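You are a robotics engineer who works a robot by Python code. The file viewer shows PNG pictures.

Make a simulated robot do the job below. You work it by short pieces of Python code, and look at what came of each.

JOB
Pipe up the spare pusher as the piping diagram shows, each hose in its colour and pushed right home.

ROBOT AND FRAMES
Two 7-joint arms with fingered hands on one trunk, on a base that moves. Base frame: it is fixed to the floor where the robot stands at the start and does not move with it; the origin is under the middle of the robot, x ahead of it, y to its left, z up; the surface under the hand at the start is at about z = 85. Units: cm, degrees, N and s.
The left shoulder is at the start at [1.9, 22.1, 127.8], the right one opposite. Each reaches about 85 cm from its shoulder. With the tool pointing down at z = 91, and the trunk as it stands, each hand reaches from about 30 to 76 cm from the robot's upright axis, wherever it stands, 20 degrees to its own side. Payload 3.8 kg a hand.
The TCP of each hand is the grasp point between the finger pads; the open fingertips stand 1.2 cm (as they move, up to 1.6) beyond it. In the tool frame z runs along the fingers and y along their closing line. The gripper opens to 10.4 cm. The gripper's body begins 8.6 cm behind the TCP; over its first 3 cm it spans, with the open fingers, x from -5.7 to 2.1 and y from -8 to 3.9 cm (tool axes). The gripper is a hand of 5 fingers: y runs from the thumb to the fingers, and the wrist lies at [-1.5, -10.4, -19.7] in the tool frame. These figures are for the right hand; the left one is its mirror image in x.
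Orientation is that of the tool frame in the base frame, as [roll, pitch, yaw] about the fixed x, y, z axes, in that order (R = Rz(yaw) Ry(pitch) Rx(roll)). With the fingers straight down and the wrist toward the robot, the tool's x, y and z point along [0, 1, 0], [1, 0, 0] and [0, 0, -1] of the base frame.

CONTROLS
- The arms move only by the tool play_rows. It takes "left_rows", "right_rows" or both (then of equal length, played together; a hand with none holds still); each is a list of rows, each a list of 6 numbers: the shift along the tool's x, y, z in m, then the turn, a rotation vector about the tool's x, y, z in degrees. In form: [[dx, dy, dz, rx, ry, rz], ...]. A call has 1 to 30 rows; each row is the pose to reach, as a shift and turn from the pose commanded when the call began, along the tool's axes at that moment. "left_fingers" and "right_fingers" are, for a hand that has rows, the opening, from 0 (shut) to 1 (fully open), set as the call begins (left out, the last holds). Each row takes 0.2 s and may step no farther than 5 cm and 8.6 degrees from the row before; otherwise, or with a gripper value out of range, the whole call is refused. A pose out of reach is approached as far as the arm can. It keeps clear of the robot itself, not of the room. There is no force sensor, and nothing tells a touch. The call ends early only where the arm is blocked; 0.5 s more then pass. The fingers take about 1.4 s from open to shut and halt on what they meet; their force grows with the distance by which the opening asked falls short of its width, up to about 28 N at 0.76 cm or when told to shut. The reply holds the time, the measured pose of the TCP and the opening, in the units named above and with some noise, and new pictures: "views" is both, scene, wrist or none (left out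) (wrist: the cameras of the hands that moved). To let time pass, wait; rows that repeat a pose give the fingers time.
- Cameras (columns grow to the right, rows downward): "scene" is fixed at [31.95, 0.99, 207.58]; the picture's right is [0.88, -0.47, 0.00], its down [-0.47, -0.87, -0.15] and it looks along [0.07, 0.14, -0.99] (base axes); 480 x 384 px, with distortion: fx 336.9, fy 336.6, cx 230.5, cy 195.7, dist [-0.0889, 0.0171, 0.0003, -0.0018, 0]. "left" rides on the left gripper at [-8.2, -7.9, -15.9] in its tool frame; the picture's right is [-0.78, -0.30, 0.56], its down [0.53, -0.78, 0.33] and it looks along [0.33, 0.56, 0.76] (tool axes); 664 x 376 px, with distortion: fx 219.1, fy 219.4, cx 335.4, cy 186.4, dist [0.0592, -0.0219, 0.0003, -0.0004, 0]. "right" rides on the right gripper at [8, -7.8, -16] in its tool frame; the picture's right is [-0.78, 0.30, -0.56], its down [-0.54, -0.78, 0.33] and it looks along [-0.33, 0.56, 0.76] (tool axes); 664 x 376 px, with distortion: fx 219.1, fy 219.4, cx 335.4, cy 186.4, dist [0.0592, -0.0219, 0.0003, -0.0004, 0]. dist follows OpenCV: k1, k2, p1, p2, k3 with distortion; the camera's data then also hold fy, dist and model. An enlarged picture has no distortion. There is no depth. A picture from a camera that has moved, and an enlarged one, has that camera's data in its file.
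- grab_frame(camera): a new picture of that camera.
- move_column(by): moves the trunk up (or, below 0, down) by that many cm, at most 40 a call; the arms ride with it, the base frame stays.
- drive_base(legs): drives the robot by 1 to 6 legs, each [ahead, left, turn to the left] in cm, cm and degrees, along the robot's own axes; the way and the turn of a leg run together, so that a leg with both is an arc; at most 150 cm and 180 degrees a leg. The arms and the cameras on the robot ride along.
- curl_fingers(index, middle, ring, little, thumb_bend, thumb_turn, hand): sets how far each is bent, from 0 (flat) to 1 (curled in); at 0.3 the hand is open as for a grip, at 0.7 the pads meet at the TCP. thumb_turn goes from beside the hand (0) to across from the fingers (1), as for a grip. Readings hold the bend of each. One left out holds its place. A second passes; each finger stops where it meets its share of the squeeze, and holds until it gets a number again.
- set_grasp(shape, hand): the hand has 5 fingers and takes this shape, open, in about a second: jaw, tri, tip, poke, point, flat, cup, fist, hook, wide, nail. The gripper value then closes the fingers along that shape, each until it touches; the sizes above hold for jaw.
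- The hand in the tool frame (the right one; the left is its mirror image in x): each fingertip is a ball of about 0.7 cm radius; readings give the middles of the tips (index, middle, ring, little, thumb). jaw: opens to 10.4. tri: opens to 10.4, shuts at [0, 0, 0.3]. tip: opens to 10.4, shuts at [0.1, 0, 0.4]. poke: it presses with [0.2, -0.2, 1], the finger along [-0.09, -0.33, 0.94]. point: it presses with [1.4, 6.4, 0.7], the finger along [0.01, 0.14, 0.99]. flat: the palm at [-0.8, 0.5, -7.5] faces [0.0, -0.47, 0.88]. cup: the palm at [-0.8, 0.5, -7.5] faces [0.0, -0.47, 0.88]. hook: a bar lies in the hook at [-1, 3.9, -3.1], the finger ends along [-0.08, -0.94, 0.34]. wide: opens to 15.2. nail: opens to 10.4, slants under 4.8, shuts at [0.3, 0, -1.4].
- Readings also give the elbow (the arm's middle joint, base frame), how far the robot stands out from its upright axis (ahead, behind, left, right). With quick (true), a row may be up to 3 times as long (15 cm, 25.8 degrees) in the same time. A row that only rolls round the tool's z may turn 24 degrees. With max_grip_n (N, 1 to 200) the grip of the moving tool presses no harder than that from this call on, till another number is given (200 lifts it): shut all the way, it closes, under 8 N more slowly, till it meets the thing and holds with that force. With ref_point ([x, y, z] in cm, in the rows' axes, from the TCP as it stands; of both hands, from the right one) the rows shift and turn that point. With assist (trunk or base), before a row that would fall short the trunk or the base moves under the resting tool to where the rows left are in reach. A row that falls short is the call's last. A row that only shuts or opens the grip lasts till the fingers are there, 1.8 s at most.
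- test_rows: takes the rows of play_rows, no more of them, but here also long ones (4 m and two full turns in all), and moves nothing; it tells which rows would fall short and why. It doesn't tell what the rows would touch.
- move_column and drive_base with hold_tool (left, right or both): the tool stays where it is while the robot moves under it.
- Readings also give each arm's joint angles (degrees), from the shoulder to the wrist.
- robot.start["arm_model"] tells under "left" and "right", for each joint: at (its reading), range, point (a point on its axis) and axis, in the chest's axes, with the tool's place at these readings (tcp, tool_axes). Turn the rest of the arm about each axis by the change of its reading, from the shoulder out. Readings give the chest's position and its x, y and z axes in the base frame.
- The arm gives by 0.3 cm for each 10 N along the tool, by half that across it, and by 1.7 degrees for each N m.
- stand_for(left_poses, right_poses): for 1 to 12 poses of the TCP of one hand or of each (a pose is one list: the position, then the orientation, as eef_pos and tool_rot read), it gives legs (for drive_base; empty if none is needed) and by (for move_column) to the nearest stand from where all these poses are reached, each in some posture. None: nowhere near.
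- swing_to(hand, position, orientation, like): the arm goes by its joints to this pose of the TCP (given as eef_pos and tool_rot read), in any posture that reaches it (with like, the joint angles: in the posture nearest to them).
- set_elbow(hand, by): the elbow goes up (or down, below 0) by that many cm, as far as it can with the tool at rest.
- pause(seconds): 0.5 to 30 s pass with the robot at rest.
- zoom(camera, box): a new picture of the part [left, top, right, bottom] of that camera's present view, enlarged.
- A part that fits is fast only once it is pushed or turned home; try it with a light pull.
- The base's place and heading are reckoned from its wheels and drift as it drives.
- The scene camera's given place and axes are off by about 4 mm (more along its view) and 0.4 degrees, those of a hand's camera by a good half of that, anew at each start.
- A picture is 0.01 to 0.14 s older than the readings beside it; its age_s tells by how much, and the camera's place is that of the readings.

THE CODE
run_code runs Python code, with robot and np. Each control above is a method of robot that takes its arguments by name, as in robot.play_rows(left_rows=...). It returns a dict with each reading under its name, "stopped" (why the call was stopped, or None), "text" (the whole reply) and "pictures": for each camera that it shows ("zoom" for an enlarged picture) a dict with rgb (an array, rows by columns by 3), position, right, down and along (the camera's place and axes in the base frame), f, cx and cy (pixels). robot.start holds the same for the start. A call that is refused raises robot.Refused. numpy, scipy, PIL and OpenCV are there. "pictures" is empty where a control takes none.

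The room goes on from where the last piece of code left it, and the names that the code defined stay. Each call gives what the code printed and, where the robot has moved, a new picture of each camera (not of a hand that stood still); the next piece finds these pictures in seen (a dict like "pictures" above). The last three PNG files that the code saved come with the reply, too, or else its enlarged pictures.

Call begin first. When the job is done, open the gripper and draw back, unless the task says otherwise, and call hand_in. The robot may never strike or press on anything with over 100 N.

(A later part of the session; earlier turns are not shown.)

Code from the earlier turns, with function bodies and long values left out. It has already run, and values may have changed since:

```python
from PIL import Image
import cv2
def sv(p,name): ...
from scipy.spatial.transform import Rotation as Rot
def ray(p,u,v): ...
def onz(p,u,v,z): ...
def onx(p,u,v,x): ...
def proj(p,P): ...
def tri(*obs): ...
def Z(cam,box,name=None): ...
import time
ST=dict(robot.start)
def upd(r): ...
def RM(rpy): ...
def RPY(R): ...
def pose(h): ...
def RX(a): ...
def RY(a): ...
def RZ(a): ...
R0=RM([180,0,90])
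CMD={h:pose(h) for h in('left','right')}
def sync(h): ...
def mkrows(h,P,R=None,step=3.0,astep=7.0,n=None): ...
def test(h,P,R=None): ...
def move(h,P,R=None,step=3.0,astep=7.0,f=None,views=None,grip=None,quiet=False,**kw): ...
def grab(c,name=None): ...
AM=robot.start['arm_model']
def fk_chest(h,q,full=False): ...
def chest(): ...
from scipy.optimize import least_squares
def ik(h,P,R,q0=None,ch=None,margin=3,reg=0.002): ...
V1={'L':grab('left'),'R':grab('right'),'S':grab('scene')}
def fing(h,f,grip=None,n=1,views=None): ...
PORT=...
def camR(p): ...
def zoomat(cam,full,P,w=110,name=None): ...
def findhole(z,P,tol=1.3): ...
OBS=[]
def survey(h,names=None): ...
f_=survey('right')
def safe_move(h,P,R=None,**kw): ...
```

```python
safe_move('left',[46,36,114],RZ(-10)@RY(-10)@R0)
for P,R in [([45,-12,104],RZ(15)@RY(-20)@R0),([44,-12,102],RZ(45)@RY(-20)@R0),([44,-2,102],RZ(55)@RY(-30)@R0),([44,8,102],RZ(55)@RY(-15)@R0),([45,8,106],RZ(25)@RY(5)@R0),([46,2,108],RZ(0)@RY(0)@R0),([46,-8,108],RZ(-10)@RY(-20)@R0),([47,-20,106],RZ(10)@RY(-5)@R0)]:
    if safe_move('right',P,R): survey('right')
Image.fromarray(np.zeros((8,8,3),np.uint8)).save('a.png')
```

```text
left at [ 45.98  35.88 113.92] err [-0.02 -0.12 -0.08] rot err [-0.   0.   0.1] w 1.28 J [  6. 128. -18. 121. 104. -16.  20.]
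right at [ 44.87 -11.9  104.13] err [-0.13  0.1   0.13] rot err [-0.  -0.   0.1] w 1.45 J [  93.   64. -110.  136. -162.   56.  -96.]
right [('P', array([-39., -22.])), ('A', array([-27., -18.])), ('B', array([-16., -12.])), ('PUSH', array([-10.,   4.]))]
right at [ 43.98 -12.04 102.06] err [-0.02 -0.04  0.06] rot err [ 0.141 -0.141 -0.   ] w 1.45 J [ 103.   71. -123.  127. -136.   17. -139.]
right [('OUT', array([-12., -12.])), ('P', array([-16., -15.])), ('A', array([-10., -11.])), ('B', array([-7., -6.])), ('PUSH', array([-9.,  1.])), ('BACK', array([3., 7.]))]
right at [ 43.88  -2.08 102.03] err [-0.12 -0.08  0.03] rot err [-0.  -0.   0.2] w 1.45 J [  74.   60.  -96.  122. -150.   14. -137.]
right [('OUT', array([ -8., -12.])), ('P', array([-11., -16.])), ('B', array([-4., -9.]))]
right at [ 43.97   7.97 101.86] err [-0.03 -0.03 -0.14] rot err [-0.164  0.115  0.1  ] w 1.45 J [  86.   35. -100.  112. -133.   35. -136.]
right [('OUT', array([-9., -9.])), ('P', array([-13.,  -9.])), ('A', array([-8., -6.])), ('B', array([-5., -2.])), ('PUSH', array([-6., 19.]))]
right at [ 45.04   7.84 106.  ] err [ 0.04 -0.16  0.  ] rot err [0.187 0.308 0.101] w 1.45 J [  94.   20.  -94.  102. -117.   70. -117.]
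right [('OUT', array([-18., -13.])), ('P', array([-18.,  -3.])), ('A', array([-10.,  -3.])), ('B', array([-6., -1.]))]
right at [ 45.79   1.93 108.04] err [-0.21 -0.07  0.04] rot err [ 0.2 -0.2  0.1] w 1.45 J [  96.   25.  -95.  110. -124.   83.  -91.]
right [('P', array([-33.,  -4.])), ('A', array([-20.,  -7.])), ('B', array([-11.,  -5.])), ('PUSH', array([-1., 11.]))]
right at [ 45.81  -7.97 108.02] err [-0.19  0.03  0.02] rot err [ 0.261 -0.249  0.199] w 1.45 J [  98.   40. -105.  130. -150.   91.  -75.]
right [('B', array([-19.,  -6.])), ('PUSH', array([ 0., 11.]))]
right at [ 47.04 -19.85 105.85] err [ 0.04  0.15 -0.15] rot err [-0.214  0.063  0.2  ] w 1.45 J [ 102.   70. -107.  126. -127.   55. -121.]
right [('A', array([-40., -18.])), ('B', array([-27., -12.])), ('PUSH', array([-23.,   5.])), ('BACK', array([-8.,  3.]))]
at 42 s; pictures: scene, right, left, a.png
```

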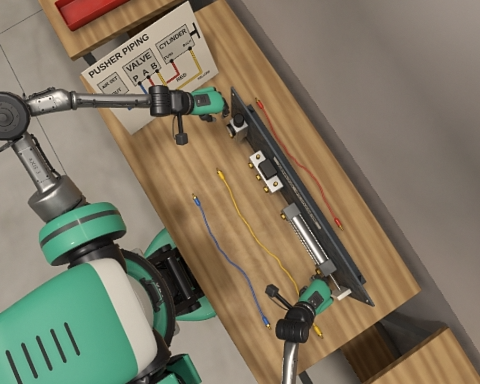

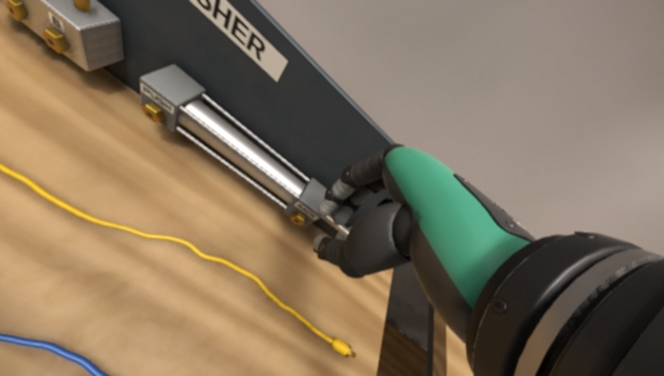

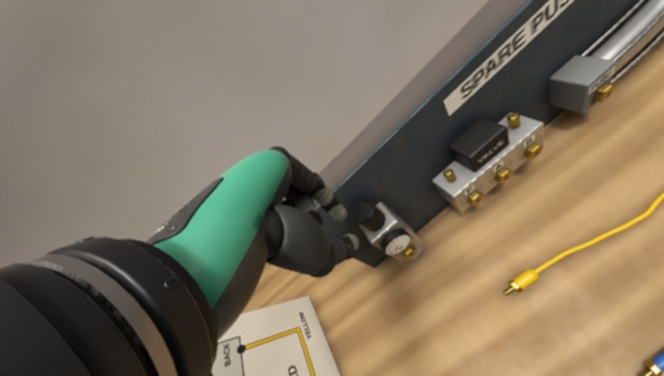

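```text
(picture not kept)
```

```python
def orth(R):
    U,s,Vt=np.linalg.svd(R);return U@Vt
for h in('left','right'):
    T=[(o['meas'][1].T@(o['cam'][0]-o['meas'][0]),Rot.from_matrix(orth(o['meas'][1].T@o['cam'][1])).as_rotvec(degrees=True)) for o in OBS if o['h']==h]
    print(h,np.mean([t[0] for t in T],0),np.std([t[0] for t in T],0),np.mean([t[1] for t in T],0),np.std([t[1] for t in T],0))
    print(' meas-cmd',np.mean([o['meas'][0]-o['cmd'][0] for o in OBS if o['h']==h],0),np.std([o['meas'][0]-o['cmd'][0] for o in OBS if o['h']==h],0))
NOM={}
for h in('left','right'):
    oo=[o for o in OBS if o['h']==h]
    NOM[h]=(np.mean([o['meas'][1].T@(o['cam'][0]-o['meas'][0]) for o in oo],0),orth(np.mean([o['meas'][1].T@o['cam'][1] for o in oo],0)))
names=list(PORT)
def rv(v): return Rot.from_rotvec(v,degrees=True).as_matrix()
def BA(mode,sp,sr,verbose=True):
    off={h:np.mean([o['meas'][0]-o['cmd'][0] for o in OBS if o['h']==h],0) for h in NOM}
    def unpack(x): return x[:18].reshape(6,3),{'left':x[18:24],'right':x[24:30]},x[30:].reshape(-1,6)
    def f(x,det=False):
        Pp,C,D=unpack(x);res=[];pix=[]
        for o,d in zip(OBS,D):
            h=o['h'];p,R=o['meas'] if mode=='meas' else (o['cmd'][0]+off[h],o['cmd'][1])
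            p=p+d[:3];R=rv(d[3:])@R
            cp=p+R@(NOM[h][0]+C[h][:3]);cR=R@rv(C[h][3:])@NOM[h][1]
            for n,z,uv in o['obs']:
                c=cR.T@(Pp[names.index(n)]-cp);pix+=list(np.array([z['f']*c[0]/c[2]+z['cx'],z['f']*c[1]/c[2]+z['cy']])-uv)
            res+=list(d[:3]/sp)+list(d[3:]/sr)
        for h in C: res+=list(C[h][:3]/0.25)+list(C[h][3:]/0.3)
        if det: return np.array(pix)
        return np.r_[np.array(pix)/0.7,res]
    x0=np.r_[np.array([PORT[n] for n in names]).ravel(),np.zeros(12+6*len(OBS))]
    s=least_squares(f,x0,loss='soft_l1',f_scale=2)
    Pp,C,D=unpack(s.x)
    print(mode,'cost',s.cost,'pix rms',np.sqrt(np.mean(f(s.x,True)**2)),'D std',D.std(0));print(Pp);print(C)
    return Pp,C,D
Bm=BA('meas',0.1,0.15);Bc=BA('cmd',0.1,0.15)
```

```text
left [ -8.14   -7.893 -15.968] [0.094 0.044 0.064] [ -38.555  -38.488 -143.664] [0.099 0.074 0.094]
 meas-cmd [-0.008 -0.022 -0.239] [0.094 0.107 0.067]
right [  8.072  -7.762 -16.058] [0.069 0.078 0.074] [-38.625  38.478 143.589] [0.112 0.093 0.07 ]
 meas-cmd [-0.057 -0.     0.002] [0.105 0.096 0.086]
meas cost 11.268149486636176 pix rms 0.12433434741528666 D std [0.055 0.033 0.045 0.054 0.029 0.034]
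[[ 49.58   35.628  92.469]
 [ 50.405  22.667  92.473]
 [ 50.722  17.68   92.477]
 [ 51.037  12.691  92.482]
 [ 51.724   1.716  92.505]
 [ 53.062 -20.206  92.591]]
{'left': array([ 0.152,  0.087, -0.322,  0.128,  0.038,  0.024]), 'right': array([-0.153,  0.011,  0.134, -0.213, -0.139, -0.017])}
cmd cost 33.89088736644765 pix rms 0.15065465238131973 D std [0.065 0.089 0.088 0.141 0.034 0.115]
[[ 49.691  35.683  92.564]
 [ 50.481  22.718  92.528]
 [ 50.787  17.725  92.515]
 [ 51.094  12.727  92.497]
 [ 51.762   1.714  92.478]
 [ 53.045 -20.34   92.517]]
{'left': array([ 0.183,  0.016, -0.334,  0.014,  0.21 ,  0.319]), 'right': array([-0.14 , -0.007,  0.004, -0.202, -0.04 ,  0.154])}
at 42 s; pictures: none, as the robot has not moved
```

```python
NOMG={'left':np.array([-8.2,-7.9,-15.9]),'right':np.array([8,-7.8,-16.])}
for o in OBS:
    o['meas0']=o['meas']
    R=orth(o['cam'][1])@NOM[o['h']][1].T
    o['camp']=(o['cam'][0]-R@NOM[o['h']][0],R)
    print(o['h'],o['camp'][0]-o['meas'][0],Rot.from_matrix(R@o['meas'][1].T).as_rotvec(degrees=True),'| cam-cmd',o['camp'][0]-o['cmd'][0],Rot.from_matrix(R@o['cmd'][1].T).as_rotvec(degrees=True))
for o in OBS:o['meas']=o['camp']
Bk=BA('meas',0.1,0.15)
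for o in OBS:o['meas']=o['meas0']
```

```text
left [-0.05   0.076  0.049] [0.12  0.072 0.048] | cam-cmd [-0.07   0.236 -0.191] [ 0.22   0.272 -0.152]
right [-0.064  0.023  0.05 ] [0.038 0.071 0.084] | cam-cmd [0.046 0.123 0.08 ] [ 0.238 -0.03  -0.217]
left [ 0.071  0.087 -0.076] [ 0.025 -0.03   0.076] | cam-cmd [-0.089  0.127 -0.446] [0.173 0.137 0.077]
left [ 0.015 -0.032  0.039] [ 0.062 -0.018 -0.085] | cam-cmd [-0.045  0.098 -0.241] [ 0.408  0.082 -0.184]
left [-0.151 -0.097  0.041] [-0.029 -0.077  0.035] | cam-cmd [-0.081 -0.137 -0.089] [-0.388 -0.054 -0.065]
left [-0.002  0.064 -0.05 ] [-0.042  0.032 -0.048] | cam-cmd [-0.052 -0.116 -0.31 ] [-0.352 -0.032 -0.048]
left [-0.113 -0.022 -0.022] [0.073 0.012 0.015] | cam-cmd [-0.193 -0.052 -0.302] [ 0.155 -0.045  0.215]
left [-0.014 -0.029 -0.051] [-0.067  0.064  0.169] | cam-cmd [ 0.016 -0.159 -0.211] [-0.104  0.201  0.069]
left [ 0.032  0.092 -0.088] [-0.092 -0.043 -0.172] | cam-cmd [ 0.222  0.032 -0.288] [ 0.009  0.156 -0.372]
left [-0.008  0.007  0.129] [-0.075 -0.034  0.055] | cam-cmd [ 0.002 -0.083 -0.101] [-0.028  0.278  0.055]
right [ 0.042  0.041 -0.042] [0.086 0.042 0.057] | cam-cmd [-0.088  0.141  0.088] [0.086 0.042 0.157]
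right [-0.001 -0.022  0.051] [-0.003  0.109 -0.058] | cam-cmd [-0.021 -0.062  0.111] [ 0.138 -0.032 -0.058]
right [0.04  0.046 0.011] [ 0.027 -0.011 -0.093] | cam-cmd [-0.08  -0.034  0.041] [ 0.027 -0.011  0.107]
right [ 0.048 -0.001  0.055] [ 0.004  0.012 -0.011] | cam-cmd [ 0.018 -0.031 -0.085] [-0.16   0.126  0.089]
right [-0.137  0.023  0.081] [-0.175 -0.028 -0.045] | cam-cmd [-0.097 -0.137  0.081] [0.013 0.28  0.055]
right [0.065 0.022 0.021] [-0.01   0.01  -0.025] | cam-cmd [-0.145 -0.048  0.061] [ 0.19  -0.19   0.075]
right [ 0.083 -0.131 -0.021] [ 0.014 -0.123  0.097] | cam-cmd [-0.107 -0.101 -0.001] [ 0.275 -0.371  0.297]
right [-0.123  0.002 -0.141] [-0.079 -0.1    0.095] | cam-cmd [-0.083  0.152 -0.291] [-0.293 -0.037  0.295]
meas cost 9.869201011513688 pix rms 0.12227409744004436 D std [0.025 0.039 0.047 0.056 0.019 0.048]
[[ 49.528  35.722  92.416]
 [ 50.349  22.724  92.432]
 [ 50.667  17.727  92.44 ]
 [ 50.981  12.728  92.448]
 [ 51.662   1.737  92.484]
 [ 52.976 -20.18   92.598]]
{'left': array([ 0.165, -0.021, -0.363,  0.106,  0.021,  0.017]), 'right': array([-0.143, -0.001,  0.111, -0.138, -0.069, -0.021])}
at 42 s; pictures: none, as the robot has not moved
```

```python
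for i,n in enumerate(names): PORT[n]=(Bm[0][i]+Bk[0][i])/2
CORR={h:(Bm[1][h]+Bk[1][h])/2 for h in NOM}
PORT0={k:v.copy() for k,v in PORT.items()}
YAW=np.degrees(np.arctan2(PORT['BACK'][0]-PORT['OUT'][0],PORT['OUT'][1]-PORT['BACK'][1]));print(YAW)
def fix(p,h):
    if p is None or h=='scene' or p.get('fixed'): return p
    R=orth(camR(p))@NOM[h][1].T;t=np.array(p['position'])-R@NOM[h][0]
    q=dict(p);cR=R@rv(CORR[h][3:])@NOM[h][1]
    q.update(position=t+R@(NOM[h][0]+CORR[h][:3]),right=cR[:,0],down=cR[:,1],along=cR[:,2],tool=(t,R),fixed=True);return q
def grab(c,name=None):
    p=fix(robot.grab_frame(camera=c)['pictures'][c],c)
    if name: sv(p,name)
    return p
def Z(cam,box,name=None):
    p=fix(robot.zoom(camera=cam,box=[int(b) for b in box])['pictures']['zoom'],cam)
    if name: sv(p,name)
    return p
def Rins(h,phi=0,yaw=None):
    s=1 if h=='right' else -1
    return RZ(YAW if yaw is None else yaw)@RX(s*phi)@RZ(-90*s)@R0
rng=np.random.default_rng(0)
def iks(h,P,R,dch=(0,0,0),n=10):
    c,Rc=chest();rg=np.array(AM[h]['range']);out=[]
    for k in range(n):
        q0=rg[:,0]+(rg[:,1]-rg[:,0])*rng.uniform(.15,.85,7)
        q,e,pts=ik(h,P,R,q0,(c+np.array(dch),Rc))
        if e<0.3: out.append((min((q-rg[:,0]).min(),(rg[:,1]-q).min()),q,pts))
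    out.sort(key=lambda t:-t[0]);return out
t=time.time()
for y in (-30,-15,0,15):
    for phi in (0,15):
        o=iks('right',[49.5,y,92.5],Rins('right',phi),n=8)
        print(y,phi,len(o),[(round(a),np.round(b).astype(int).tolist(),np.round(c[3]).astype(int).tolist()) for a,b,c in o[:2]])
print(time.time()-t)
Z('scene',[100,200,260,380],'a.png')
```

```text
3.5490304948609643
-30 0 6 [(21, [88, 43, -110, 90, -119, 94, -41], [25, -40, 125]), (9, [66, 45, -80, 90, -136, 106, -50], [23, -41, 118])]
-30 15 5 [(30, [86, 51, -105, 91, -111, 85, -49], [22, -43, 125]), (17, [59, 50, -68, 91, 51, -98, 123], [20, -43, 117])]
-15 0 6 [(20, [93, 19, -118, 81, -104, 95, -29], [31, -29, 127]), (12, [83, 22, -104, 81, 65, -103, 148], [30, -30, 123])]
-15 15 5 [(7, [60, 30, -69, 87, -133, 108, -45], [25, -34, 115]), (3, [53, 27, -59, 87, 38, -112, 131], [24, -33, 112])]
0 0 5 [(4, [73, -5, -91, 54, 54, -111, 146], [29, -16, 119]), (3, [72, -5, -89, 54, 52, -112, 145], [29, -16, 118])]
0 15 4 [(26, [92, 3, -115, 68, -91, 86, -28], [31, -21, 127]), (20, [86, 5, -106, 68, 80, -92, 152], [31, -22, 124])]
15 0 0 []
15 15 0 []
11.857757568359375
at 42 s; pictures: a.png
```

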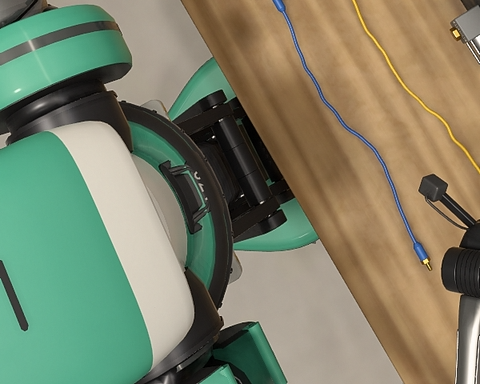

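```python
def show(o,k=3): return [(round(a),np.round(b).astype(int).tolist(),np.round(c[3]).astype(int).tolist()) for a,b,c in o[:k]]
print(show(iks('left',[29,21,86],RZ(180)@R0,n=10),5))
print(show(iks('left',[29,21,100],RZ(180)@R0,n=10),5))
print(show(iks('left',[47,35.5,92.5],Rins('left'),n=10),5))
print(show(iks('left',[38,28,120],Rins('left'),n=10),5))
print(robot.stand_for(right_poses=[[68.4,43.5,86]+list(RPY(RY(20)@R0))])['text'])
print(robot.stand_for(left_poses=[[68.4,43.5,86]+list(RPY(RY(20)@R0))])['text'])
print(RY(20)@R0)
```

```text
[(27, [86, 47, -120, 102, -71, 79, 48], [24, 42, 124]), (5, [35, 46, -58, 102, -100, 110, 50], [15, 42, 110])]
[(9, [74, 58, -84, 115, -71, 106, 60], [19, 45, 123]), (3, [125, 42, -144, 115, -46, 78, 44], [22, 41, 138]), (3, [61, 56, -69, 115, -75, 112, 62], [18, 45, 119]), (3, [-50, 144, 29, 115, -40, 74, 39], [23, 38, 141]), (3, [-50, 144, 29, 115, -40, 74, 39], [23, 38, 141])]
[(24, [94, 50, -119, 93, -114, 91, -38], [23, 43, 127]), (12, [24, -11, 14, 93, -53, -101, 67], [16, 17, 102]), (3, [22, 7, -2, 93, -32, -112, 80], [15, 26, 102]), (3, [22, 7, -2, 93, -32, -112, 80], [15, 26, 102]), (3, [47, 48, -56, 93, -148, 112, -56], [18, 42, 114])]
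[(3, [145, 49, -129, 117, 101, -112, 146], [16, 43, 144]), (3, [-20, 144, 32, 117, -69, 97, -39], [13, 38, 150]), (3, [145, 49, -129, 117, -79, 112, -34], [16, 43, 144]), (3, [145, 49, -129, 117, -79, 112, -34], [16, 43, 144])]
legs: [[0.0, 22.5, 0.0], [0.0, 0.0, 60.0]]
by: -20.0
legs: [[7.5, 7.5, 0.0]]
by: -20.0
[[ 0.     0.94  -0.342]
 [ 1.    -0.    -0.   ]
 [-0.    -0.342 -0.94 ]]
at 42 s; pictures: scene
```

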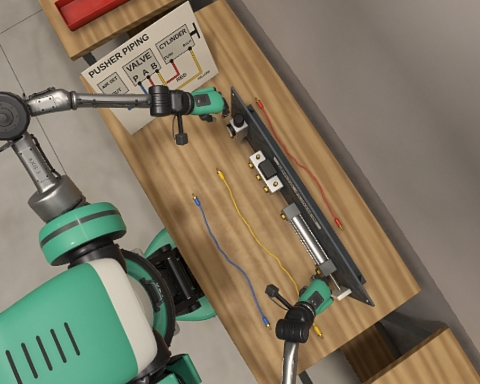

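```python
def handpts(h):
    s=1 if h=='right' else -1
    return np.array([[0,0,1],[s*2.4,5,-3],[-s*5.8,5,-3],[0,-6,-3],[s*9,-8,-15],[-s*1.5,-10.4,-19.7]])
def simswing(h,q1,q0=None,n=10):
    q0=np.array(ST[h+'_joint angles'] if q0 is None else q0,float);c,Rc=chest()
    for t in np.linspace(0,1,n+1):
        P,R,pts=fk_chest(h,q0+(np.array(q1)-q0)*t,True);P=Rc@P+c;R=Rc@R;pts=pts@Rc.T+c
        hp=handpts(h)@R.T+P
        print(round(t,2),'tcp',P.round(),'cam',hp[4].round(),'wrist',pts[5].round(),'elbow',pts[3].round(),'minz',hp[:,2].min().round())
Pt=[42,28,122];Rt=RZ(-20)@RY(-10)@R0
o=iks('left',Pt,Rt,n=16);print(show(o,10))
q,e,_=ik('left',Pt,Rt,[90,55,-90,125,-130,90,-100]);print(q,e)
simswing('left',q)
```

```text
[(15, [-35, 88, 61, 129, 88, -65, 20], [4, 51, 128]), (15, [16, 81, 13, 129, 84, -72, 20], [6, 51, 125]), (15, [-6, 87, 32, 129, 87, -66, 20], [4, 51, 127]), (15, [23, 72, 9, 129, 79, -80, 19], [8, 50, 121]), (15, [28, 56, 10, 129, 71, -94, 15], [12, 47, 115]), (15, [37, 98, -15, 129, 93, -57, 20], [3, 51, 132]), (15, [76, 92, -52, 129, 90, -62, 20], [4, 51, 129]), (15, [99, 92, -74, 129, 89, -63, 20], [4, 51, 129]), (12, [92, 92, -68, 129, -91, 63, -160], [4, 51, 129]), (12, [43, 95, -20, 129, -88, 59, -160], [3, 51, 131])]
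[ 103.108   91.869  -78.464  128.749  -91.068   63.387 -159.563] 0.0015333527376444368
0.0 tcp [ 46.  36. 114.] cam [ 34.  29. 127.] wrist [ 33.  40. 131.] elbow [  4.  46. 145.] minz 113.0
0.1 tcp [ 49.  39. 118.] cam [ 31.  33. 124.] wrist [ 31.  41. 132.] elbow [  1.  47. 144.] minz 118.0
0.2 tcp [ 50.  40. 124.] cam [ 31.  38. 122.] wrist [ 30.  42. 133.] elbow [ -1.  48. 141.] minz 122.0
0.3 tcp [ 51.  38. 129.] cam [ 34.  43. 122.] wrist [ 29.  43. 133.] elbow [ -2.  49. 139.] minz 122.0
0.4 tcp [ 50.  34. 133.] cam [ 37.  47. 126.] wrist [ 29.  43. 134.] elbow [ -3.  50. 137.] minz 126.0
0.5 tcp [ 47.  29. 135.] cam [ 40.  46. 132.] wrist [ 29.  42. 134.] elbow [ -3.  50. 134.] minz 129.0
0.6 tcp [ 43.  24. 134.] cam [ 40.  43. 138.] wrist [ 29.  41. 135.] elbow [ -2.  51. 132.] minz 127.0
0.7 tcp [ 40.  21. 131.] cam [ 38.  36. 142.] wrist [ 29.  40. 135.] elbow [ -1.  51. 130.] minz 123.0
0.8 tcp [ 39.  20. 127.] cam [ 34.  30. 143.] wrist [ 30.  38. 136.] elbow [  0.  51. 129.] minz 121.0
0.9 tcp [ 39.  23. 123.] cam [ 31.  25. 140.] wrist [ 30.  36. 138.] elbow [  2.  52. 129.] minz 122.0
1.0 tcp [ 42.  28. 122.] cam [ 29.  23. 135.] wrist [ 30.  34. 140.] elbow [  4.  51. 129.] minz 121.0
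at 42 s; pictures: none, as the robot has not moved
```

```python
move('left',[42,32,122],RZ(-15)@RY(-10)@R0)
r=upd(robot.swing_to(hand='left',position=Pt,orientation=list(map(float,RPY(Rt))),like=list(map(float,q))));CMD['left']=(np.array(Pt,float),Rt)
print(ST['left_joint angles'],pose('left')[0])
upd(robot.set_grasp(shape='tri',hand='left'));fing('left',0.35)
print(test('left',[40,28,108],RZ(45)@R0))
```

```text
left at [ 42.03  31.85 121.67] err [ 0.03 -0.15 -0.33] rot err [0.316 0.019 0.1  ] w 1.28 J [ 24. 127. -16. 127. 115. -32.  11.]
[76.1, 91.6, -50.3, 128.1, -89.8, 64.0, -159.5] [ 42.09  27.97 122.03]
left w 3.58 bend [0.56, 0.57, 0.95, 0.96, 0.56, 1.0] tips [[-0.84, 2.53, 0.4], [0.89, 2.49, 0.42], [2.57, -0.74, -5.53], [3.59, -0.81, -6.15], [-0.02, -2.57, 0.28]]
every row is in reach
left fingertips at the last pose, as now bent (base frame): [[42.4, 29.1, 107.6], [41.1, 30.4, 107.6], [37.7, 29.3, 113.5], [36.9, 30.0, 114.2], [38.2, 26.2, 107.7]]
at 50 s; pictures: scene, left
```

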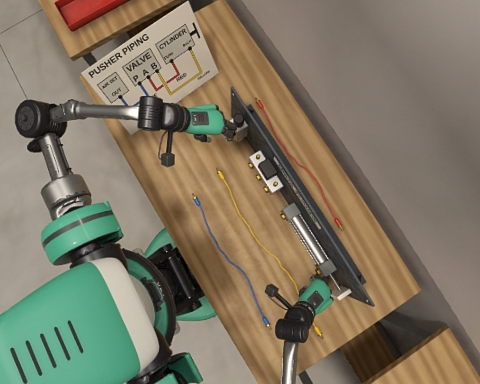

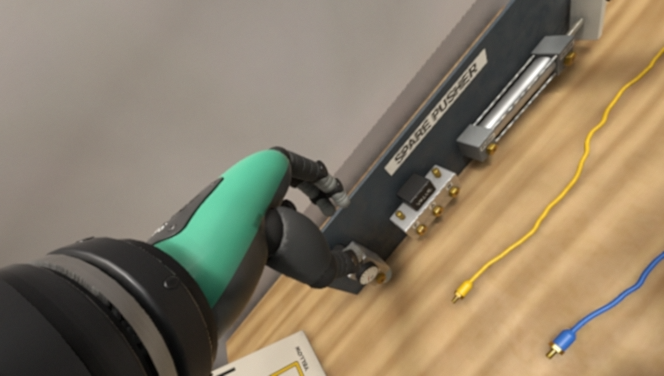

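```python
f0=grab('left');zb0=zoomat('left',f0,[29.1,22,85.8],name='a.png')
safe_move('left',[40,28,108],RZ(45)@R0)
safe_move('left',[36,26,100],RZ(110)@R0)
safe_move('left',[30,21,94],RZ(179)@R0)
f1=grab('left');zb1=zoomat('left',f1,[29.1,22,85.8],name='b.png')
print(ST['left_elbow'],ST['chest position'])
```

```text
left at [ 40.09  28.17 107.84] err [ 0.09  0.17 -0.16] rot err [-0.071 -0.07  -0.5  ] w 3.61 J [  65.   71.  -61.  134. -131.  106.  -82.]
left at [36.13 26.03 99.85] err [ 0.13  0.03 -0.15] rot err [-0.059 -0.128  0.3  ] w 3.61 J [  98.   52. -110.  117.  -96.  112.   -4.]
left at [29.84 21.02 93.91] err [-0.16  0.02 -0.09] rot err [-0.198  0.104 -0.1  ] w 3.61 J [  92.   53. -112.  110.  -68.   91.   52.]
[21.92, 43.86, 125.8] [-1.93, 0.05, 127.27]
at 58 s; pictures: scene, left, a.png, b.png
```

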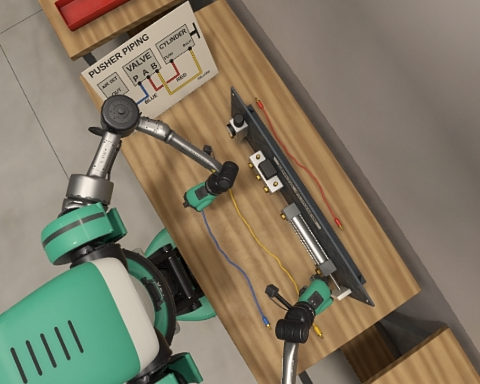

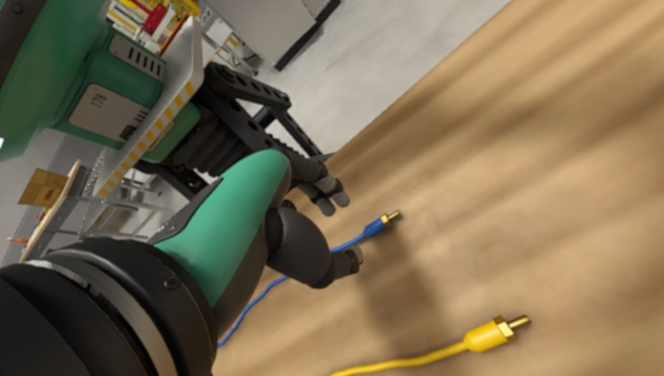

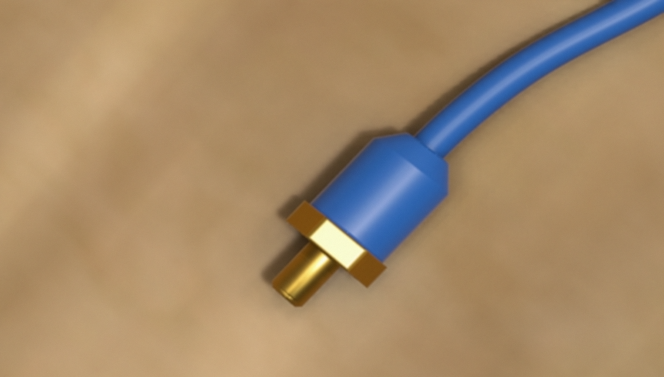

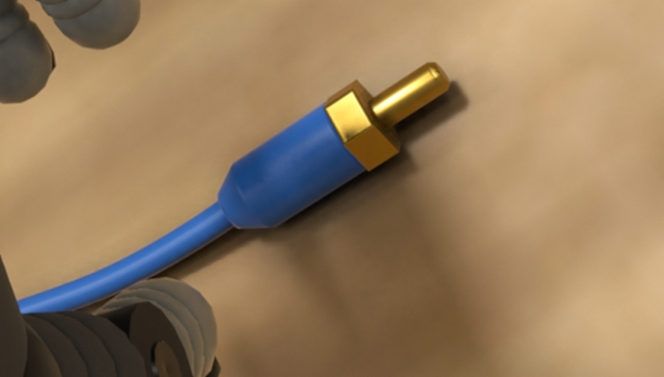

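```python
T=tri((zb0,286,296),(zb1,441,76));E=tri((zb0,429,144),(zb1,226,211));print(T,E,np.linalg.norm(T[0]-E[0]))
def projN(p,P):
    P=np.atleast_2d(P)-p['position'];c=P@camR(p)
    if p.get('dist',None) is None: return np.c_[p['f']*c[:,0]/c[:,2]+p['cx'],p['f']*c[:,1]/c[:,2]+p['cy']]
    K=np.array([[p['f'],0,p['cx']],[0,p.get('fy',p['f']),p['cy']],[0,0,1]],float)
    return cv2.projectPoints(c,np.zeros(3),np.zeros(3),K,np.array(p['dist'],float))[0].reshape(-1,2)
def circ(c,a,r,n=48):
    u=np.cross(a,[0,0,1.]);u/=np.linalg.norm(u);v=np.cross(a,u);t=np.linspace(0,2*np.pi,n+1)
    return c+r*(np.outer(np.cos(t),u)+np.outer(np.sin(t),v))
PROF=[(0,.25),(.1,.3),(1.5,.3),(1.5,.85),(2.1,.85),(2.1,.8),(4.5,.8),(5.1,.42)]
def overlay(p,tip=None,a=None,name=None,extra=(),sc=1):
    im=np.ascontiguousarray(p['rgb'].astype(np.uint8).copy())
    if sc!=1: im=cv2.resize(im,None,fx=sc,fy=sc,interpolation=cv2.INTER_CUBIC)
    def pl(P,col): cv2.polylines(im,[np.round(((projN(p,P)+.5)*sc-.5)*16).astype(np.int32)],False,col,1,cv2.LINE_AA,4)
    if tip is not None:
        for s,r in PROF: pl(circ(tip-a*s,a,r),(0,255,0))
    for P in extra: pl(P,(255,0,255))
    if name: Image.fromarray(im).save(name)
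    return im
a=(T[0]-E[0]);a/=np.linalg.norm(a);print(a)
overlay(zb0,T[0],a,'a.png',sc=2);overlay(zb1,T[0],a,'b.png',sc=2);
```

```text
(array([28.135, 24.766, 85.676]), array([0.056, 0.056])) (array([28.346, 19.664, 85.791]), array([0.09, 0.09])) 5.107259681846995
[-0.041  0.999 -0.023]
at 58 s; pictures: a.png, b.png
```

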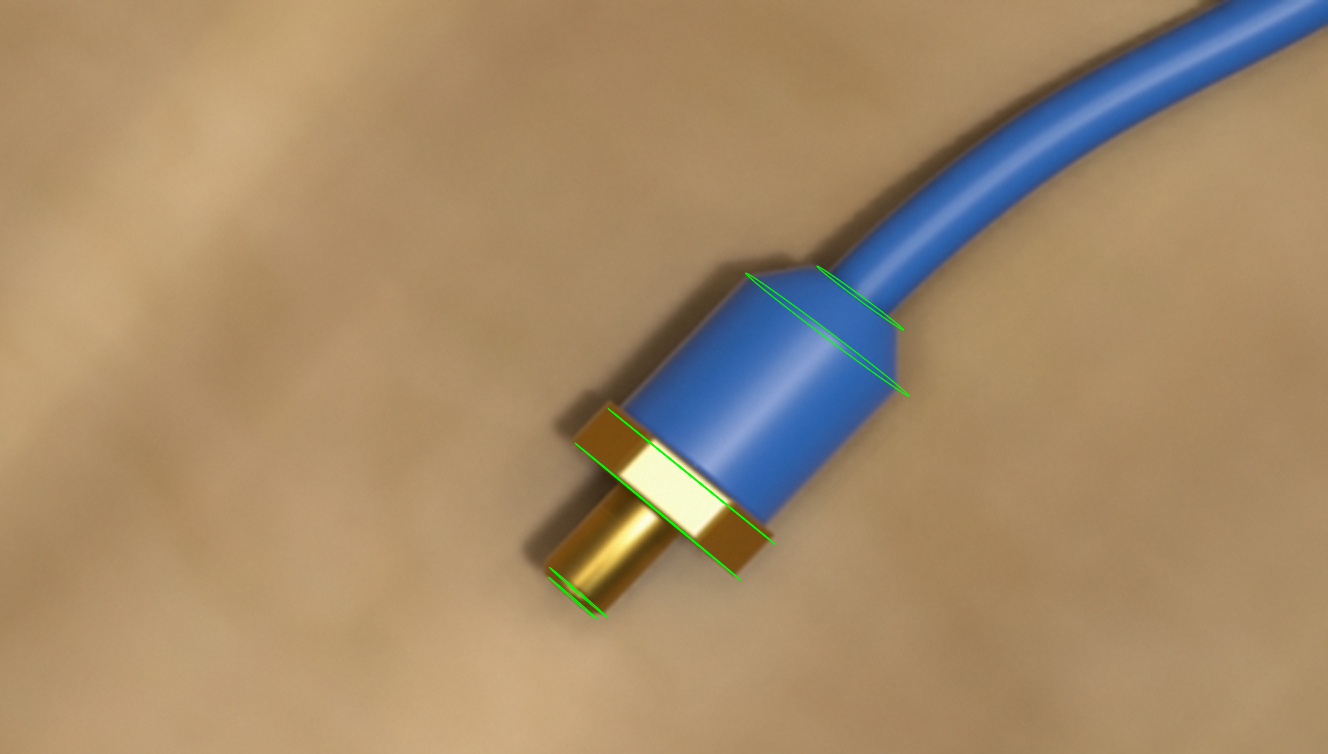

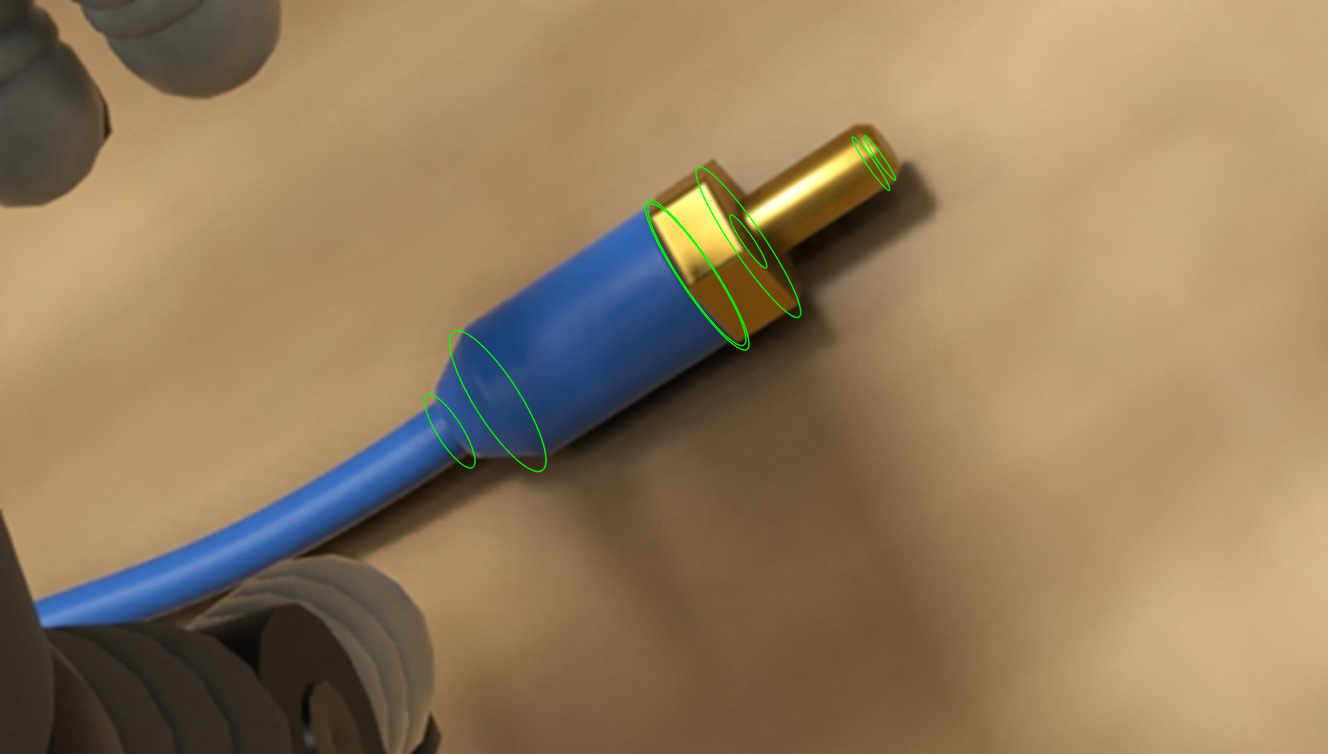

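```python
PROF=[(0,.24),(.12,.33),(1.5,.33),(1.5,.85),(2.1,.85),(2.1,.75),(4.4,.75),(5.1,.38)]
def Rgrasp(h,a):
    a=np.array([a[0],a[1],0.]);a/=np.linalg.norm(a);x=a if h=='right' else -a;z=np.array([0,0,-1.])
    return np.c_[x,np.cross(z,x),z]
tip=np.array([28.1,24.84,85.75]);a=np.array([-0.041,0.999,0]);Rg=Rgrasp('left',a);G=tip-3.33*a
move('left',[G[0],G[1],89],Rg,step=2)
move('left',[G[0],G[1],86.6],Rg,step=0.8)
f=grab('left');z=zoomat('left',f,G,name='a.png');overlay(z,tip,a,'a.png',sc=2);
```

```text
left at [28.21 21.61 88.78] err [-0.027  0.097 -0.22 ] rot err [-0.008  0.2   -0.05 ] w 3.61 J [  86.   53. -114.  108.  -72.   84.   52.]
left at [28.39 21.4  86.59] err [ 0.153 -0.113 -0.01 ] rot err [-0.108  0.196 -0.05 ] w 3.61 J [  83.   52. -115.  105.  -73.   82.   51.]
at 61 s; pictures: scene, left, a.png
```

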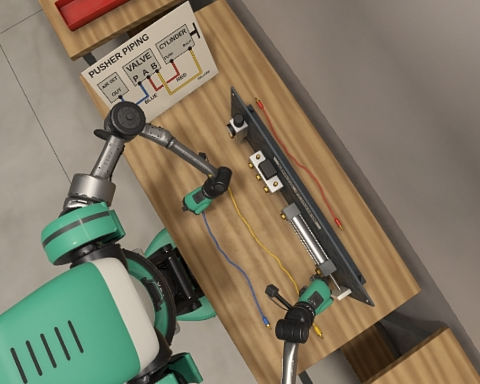

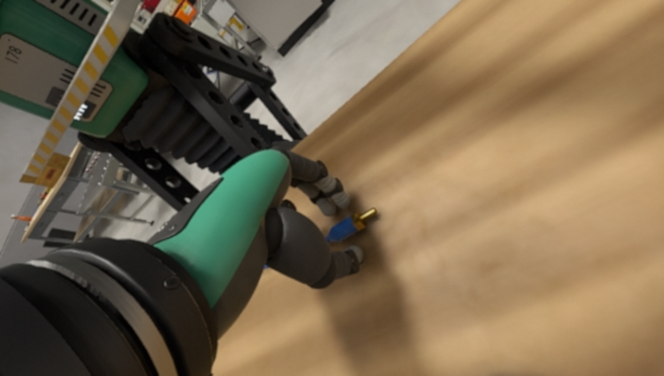

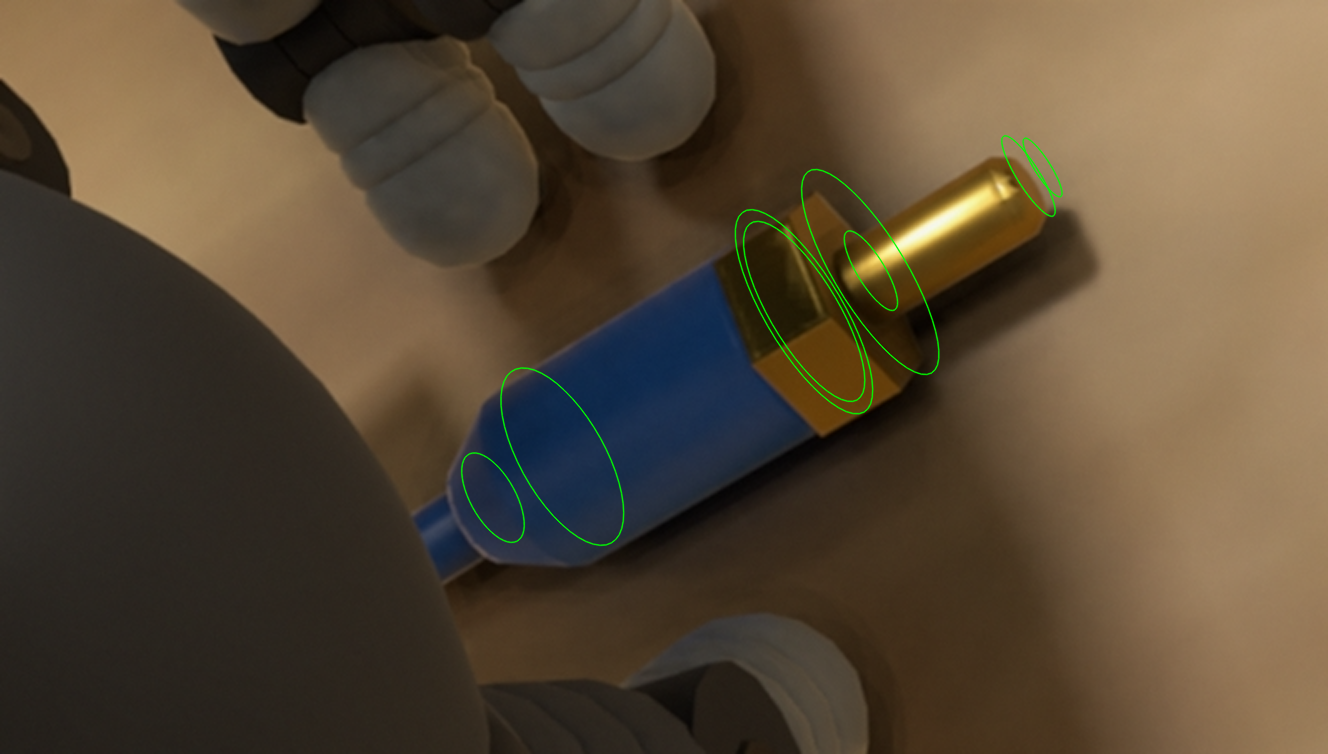

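```python
from scipy.ndimage import map_coordinates
def sil(p,tip,a,s,r,side):
    c=tip-a*s;v=p['position']-c;vp=v-(v@a)*a;d=np.linalg.norm(vp);e1=vp/d;e2=np.cross(a,e1)
    k=r/d;return c+r*(k*e1+side*np.sqrt(1-k*k)*e2)
DIM=dict(rp=.33,rs=.75,s1=2.1,s2=4.4,s3=5.1,r3=.38,rt=.24)
def feats(p,tip,a,parts,D=None):
    D=D or DIM;F=[]
    for side,nm in((1,'+'),(-1,'-')):
        if 'pin'+nm in parts or 'pin' in parts:
            for s in np.linspace(.2,1.0,8): F.append((sil(p,tip,a,s,D['rp'],side),sil(p,tip,a,s+.05,D['rp'],side)))
        if 'sl'+nm in parts or 'sl' in parts:
            for s in np.linspace(2.45,4.15,12): F.append((sil(p,tip,a,s,D['rs'],side),sil(p,tip,a,s+.05,D['rs'],side)))
    v=p['position']-tip;e1=v-(v@a)*a;e1/=np.linalg.norm(e1);e2=np.cross(a,e1);front=(v@a)>0
    def arc(s,r,ts,sg):
        for t in np.radians(ts):
            F.append(tuple(tip-a*s+r*(sg*np.cos(tt)*e1+np.sin(tt)*e2) for tt in(t,t+.05)))
    if 'end' in parts: arc(0,D['rt'],np.linspace(-45,45,6),-1 if front else 1)
    if 'ring' in parts: arc(D['s1'],D['rs']+(.03 if front else 0),np.linspace(-50,50,8),1)
    if 'tail' in parts: arc(D['s3'],D['r3'],np.linspace(-40,40,5),1)
    return np.array(F)
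def edges(p,F,w):
    im=cv2.GaussianBlur(p['rgb'].astype(np.float32),(0,0),0.8)
    s=im.sum(2,keepdims=True)+30;im=np.concatenate([im/s*500,np.log(s)*45],2)
    u=projN(p,F[:,0]);t=projN(p,F[:,1])-u;t/=np.linalg.norm(t,axis=1,keepdims=True);n=np.c_[-t[:,1],t[:,0]]
    o=np.arange(-w,w+.01,.25);out=[];ok=[]
    for i in range(len(u)):
        pr=0
        for k in(-2,-1,0,1,2):
            q=u[i]+np.outer(o,n[i])+k*t[i];pr=pr+np.stack([map_coordinates(im[...,c],[q[:,1],q[:,0]],order=1,mode='nearest') for c in range(4)],1)/5
        g=np.linalg.norm(pr[6:]-pr[:-6],axis=1)*np.exp(-.5*(o[3:-3]/w)**2);j=g.argmax()
        out.append(u[i]+o[3+j]*n[i]);ok.append(g[j]>4 and 0<j<len(g)-1)
    return np.array(out),n,np.array(ok)
def fitplug(views,tip,a,zfix=None,ws=(14,8,5,4),prior=(1.0,20.),level=False,D=None):
    tip0=np.array(tip,float);a0=np.array(a,float)/np.linalg.norm(a);u=np.cross(a0,[0,0,1.]);u/=np.linalg.norm(u);v=np.cross(u,a0)
    def g(x):
        a=a0+x[3]*u+x[4]*v;return tip0+x[:3],a/np.linalg.norm(a)
    x=np.zeros(5)
    for w in ws:
        M=[edges(p,feats(p,*g(x),parts,D),w) for p,parts in views]
        def f(x):
            t,a=g(x);r=[(((projN(p,feats(p,t,a,parts,D)[:,0])-m[0])*m[1]).sum(1))*m[2] for (p,parts),m in zip(views,M)]
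            ex=[x[:3]/prior[0],x[3:]/np.radians(prior[1])]
            if zfix is not None: ex.append([((t-3*a)[2]-zfix)*200])
            if level: ex.append([a[2]*1000])
            return np.concatenate(r+ex)
        s=least_squares(f,x,loss='soft_l1',f_scale=.7);x=s.x
    t,a=g(x);n=sum(len(m[0]) for m in M)
    print('tip',t,'a',a,'med res',np.median(np.abs(s.fun[:n])).round(2),'n ok',sum(m[2].sum() for m in M),'/',n)
    return t,a,M
def drawfit(p,t,a,m,name,sc=2):
    im=overlay(p,t,a,None,sc=sc)
    if m is not None:
        for q,k in zip(m[0],m[2]): cv2.circle(im,tuple(np.round((q+.5)*sc-.5).astype(int)),2,(255,0,0) if k else (0,0,0),-1)
    if name: Image.fromarray(im).save(name)
    return im
zb2=z
ALL=('pin','sl','end','ring')
for p_,t_ in((zb0,tip),(zb1,tip),(zb2,tip-.2*a)):
    t1,a1,M=fitplug([(p_,ALL)],t_,a,zfix=85.75,level=True)
    print('  free:',end='');fitplug([(p_,ALL)],t1,a1,level=True,ws=(5,4))
drawfit(zb2,t1,a1,M[0],'a.png');
```

```text
tip [28.192 24.706 85.75 ] a [-0.04   0.999  0.   ] med res 0.92 n ok 54 / 54
  free:tip [28.153 24.643 84.144] a [-0.038  0.999  0.   ] med res 0.31 n ok 49 / 54
tip [28.111 24.807 85.75 ] a [-0.041  0.999  0.   ] med res 0.38 n ok 54 / 54
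  free:tip [28.172 24.85  85.905] a [-0.04   0.999  0.   ] med res 0.48 n ok 54 / 54
tip [28.198 24.63  85.751] a [-0.038  0.999  0.   ] med res 0.54 n ok 54 / 54
  free:tip [28.294 24.72  85.964] a [-0.037  0.999  0.   ] med res 0.84 n ok 54 / 54
at 61 s; pictures: a.png
```

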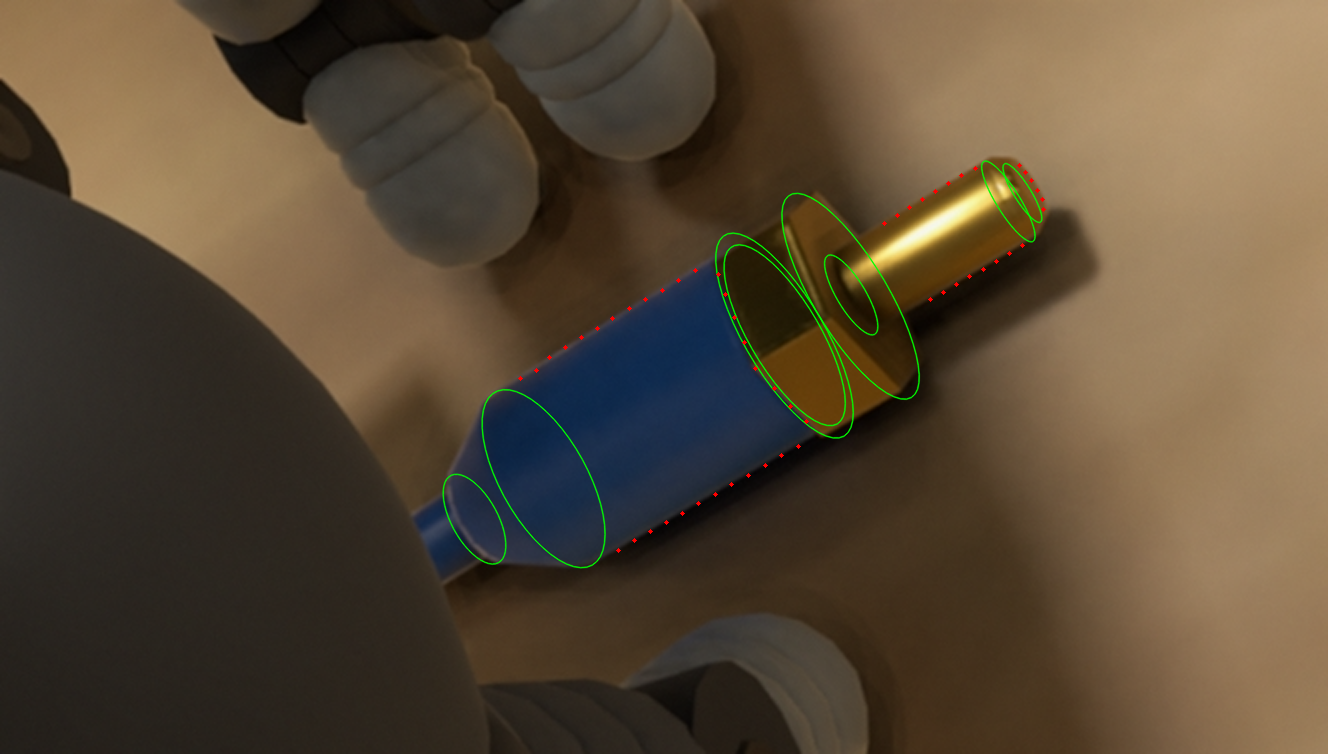

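```python
DIM.update(rp=.345,s1=2.13,rt=.26)
PROF=[(0,.26),(.1,.345),(1.5,.345),(1.5,.85),(2.13,.85),(2.13,.75),(4.4,.75),(5.1,.38)]
tip=np.array([28.2,24.68,85.75]);G=tip-3.33*a
move('left',[G[0]-.05,G[1]+.03,86.17],Rg,step=0.4)
fing('left',0.22)
fing('left',0.0,grip=8,n=3)
f=grab('left');z=zoomat('left',f,G,name='a.png');overlay(z,tip,a,'a.png',sc=2);print(pose('left')[0])
```

```text
left at [28.38 21.45 86.14] err [ 0.093  0.067 -0.03 ] rot err [-0.008  0.2   -0.05 ] w 3.62 J [  83.   51. -115.  105.  -73.   82.   51.]
left w 2.62 bend [0.62, 0.63, 0.95, 0.97, 0.61, 1.0] tips [[-0.72, 1.67, 0.43], [0.86, 1.8, 0.18], [2.47, -0.68, -5.56], [3.59, -0.81, -6.15], [-0.12, -1.64, 0.24]]
left w 1.85 bend [0.65, 0.66, 1.0, 1.0, 0.63, 1.0] tips [[-0.78, 1.4, 0.35], [0.89, 1.46, 0.33], [2.47, -0.74, -6.38], [3.73, -0.6, -6.92], [-0.1, -1.19, 0.09]]
[28.35 21.43 86.14]
at 63 s; pictures: scene, left, a.png
```

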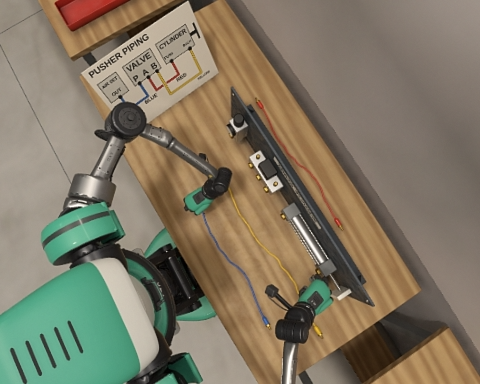

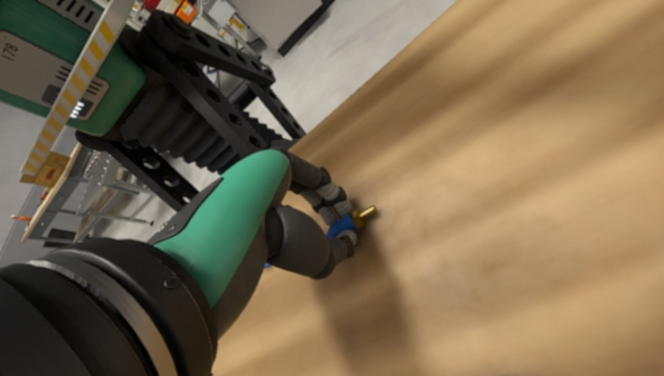

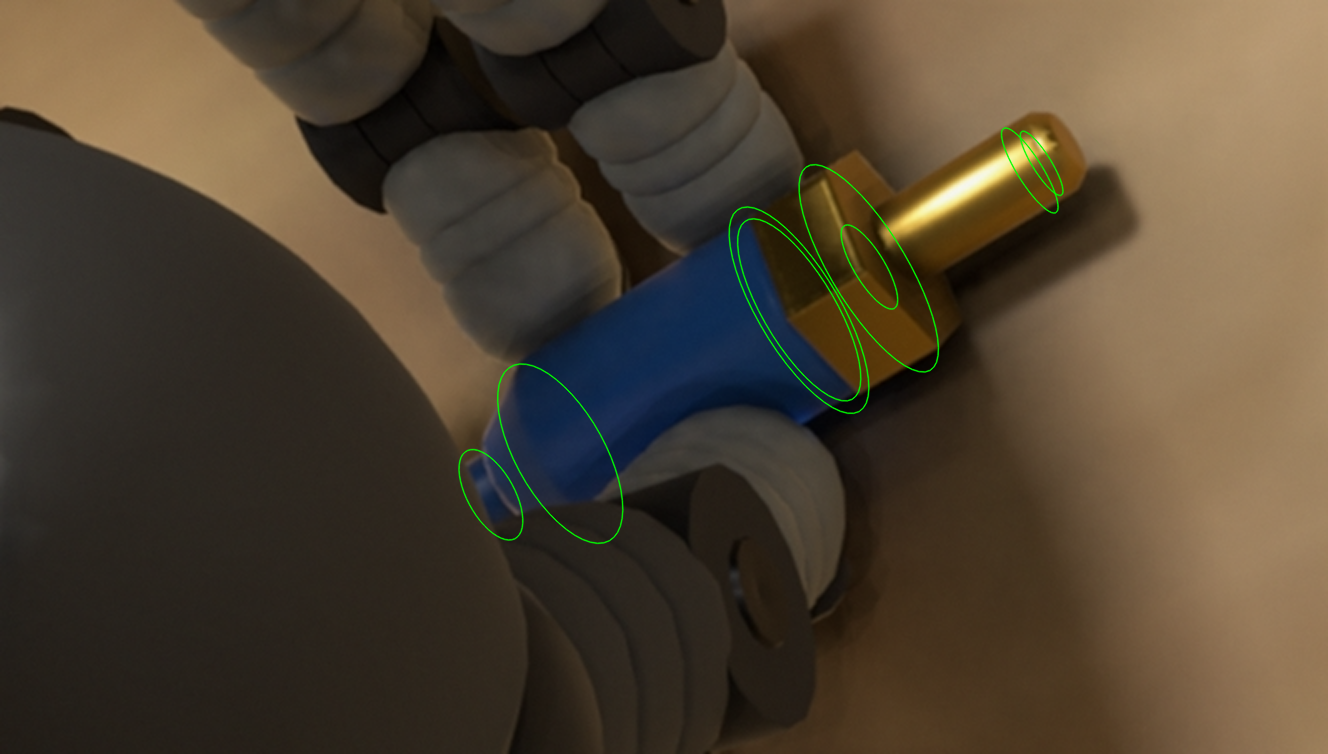

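```python
fing('left',0.0,grip=30,n=3)
z1=zoomat('left',grab('left'),G,name='a.png')
move('left',CMD['left'][0]+[0,0,3],step=0.6)
f=grab('left');z2=zoomat('left',f,pose('left')[0],name='b.png');print(ST['left_fingertips'])
```

```text
left w 1.45 bend [0.66, 0.67, 1.0, 1.0, 0.65, 1.0] tips [[-0.94, 1.26, 0.33], [1.05, 1.29, 0.23], [2.44, -0.52, -6.55], [3.73, -0.6, -6.92], [-0.07, -1.07, 0.1]]
left at [28.31 21.28 89.29] err [ 0.023 -0.103  0.12 ] rot err [-0.108  0.196 -0.05 ] w 1.46 J [  86.   53. -114.  108.  -72.   85.   53.]
[[-0.59, 1.41, 0.42], [1.28, 1.22, 0.28], [2.57, -0.44, -6.57], [3.67, -0.61, -7.11], [-0.07, -1.07, 0.1]]
at 65 s; pictures: scene, left, a.png, b.png
```

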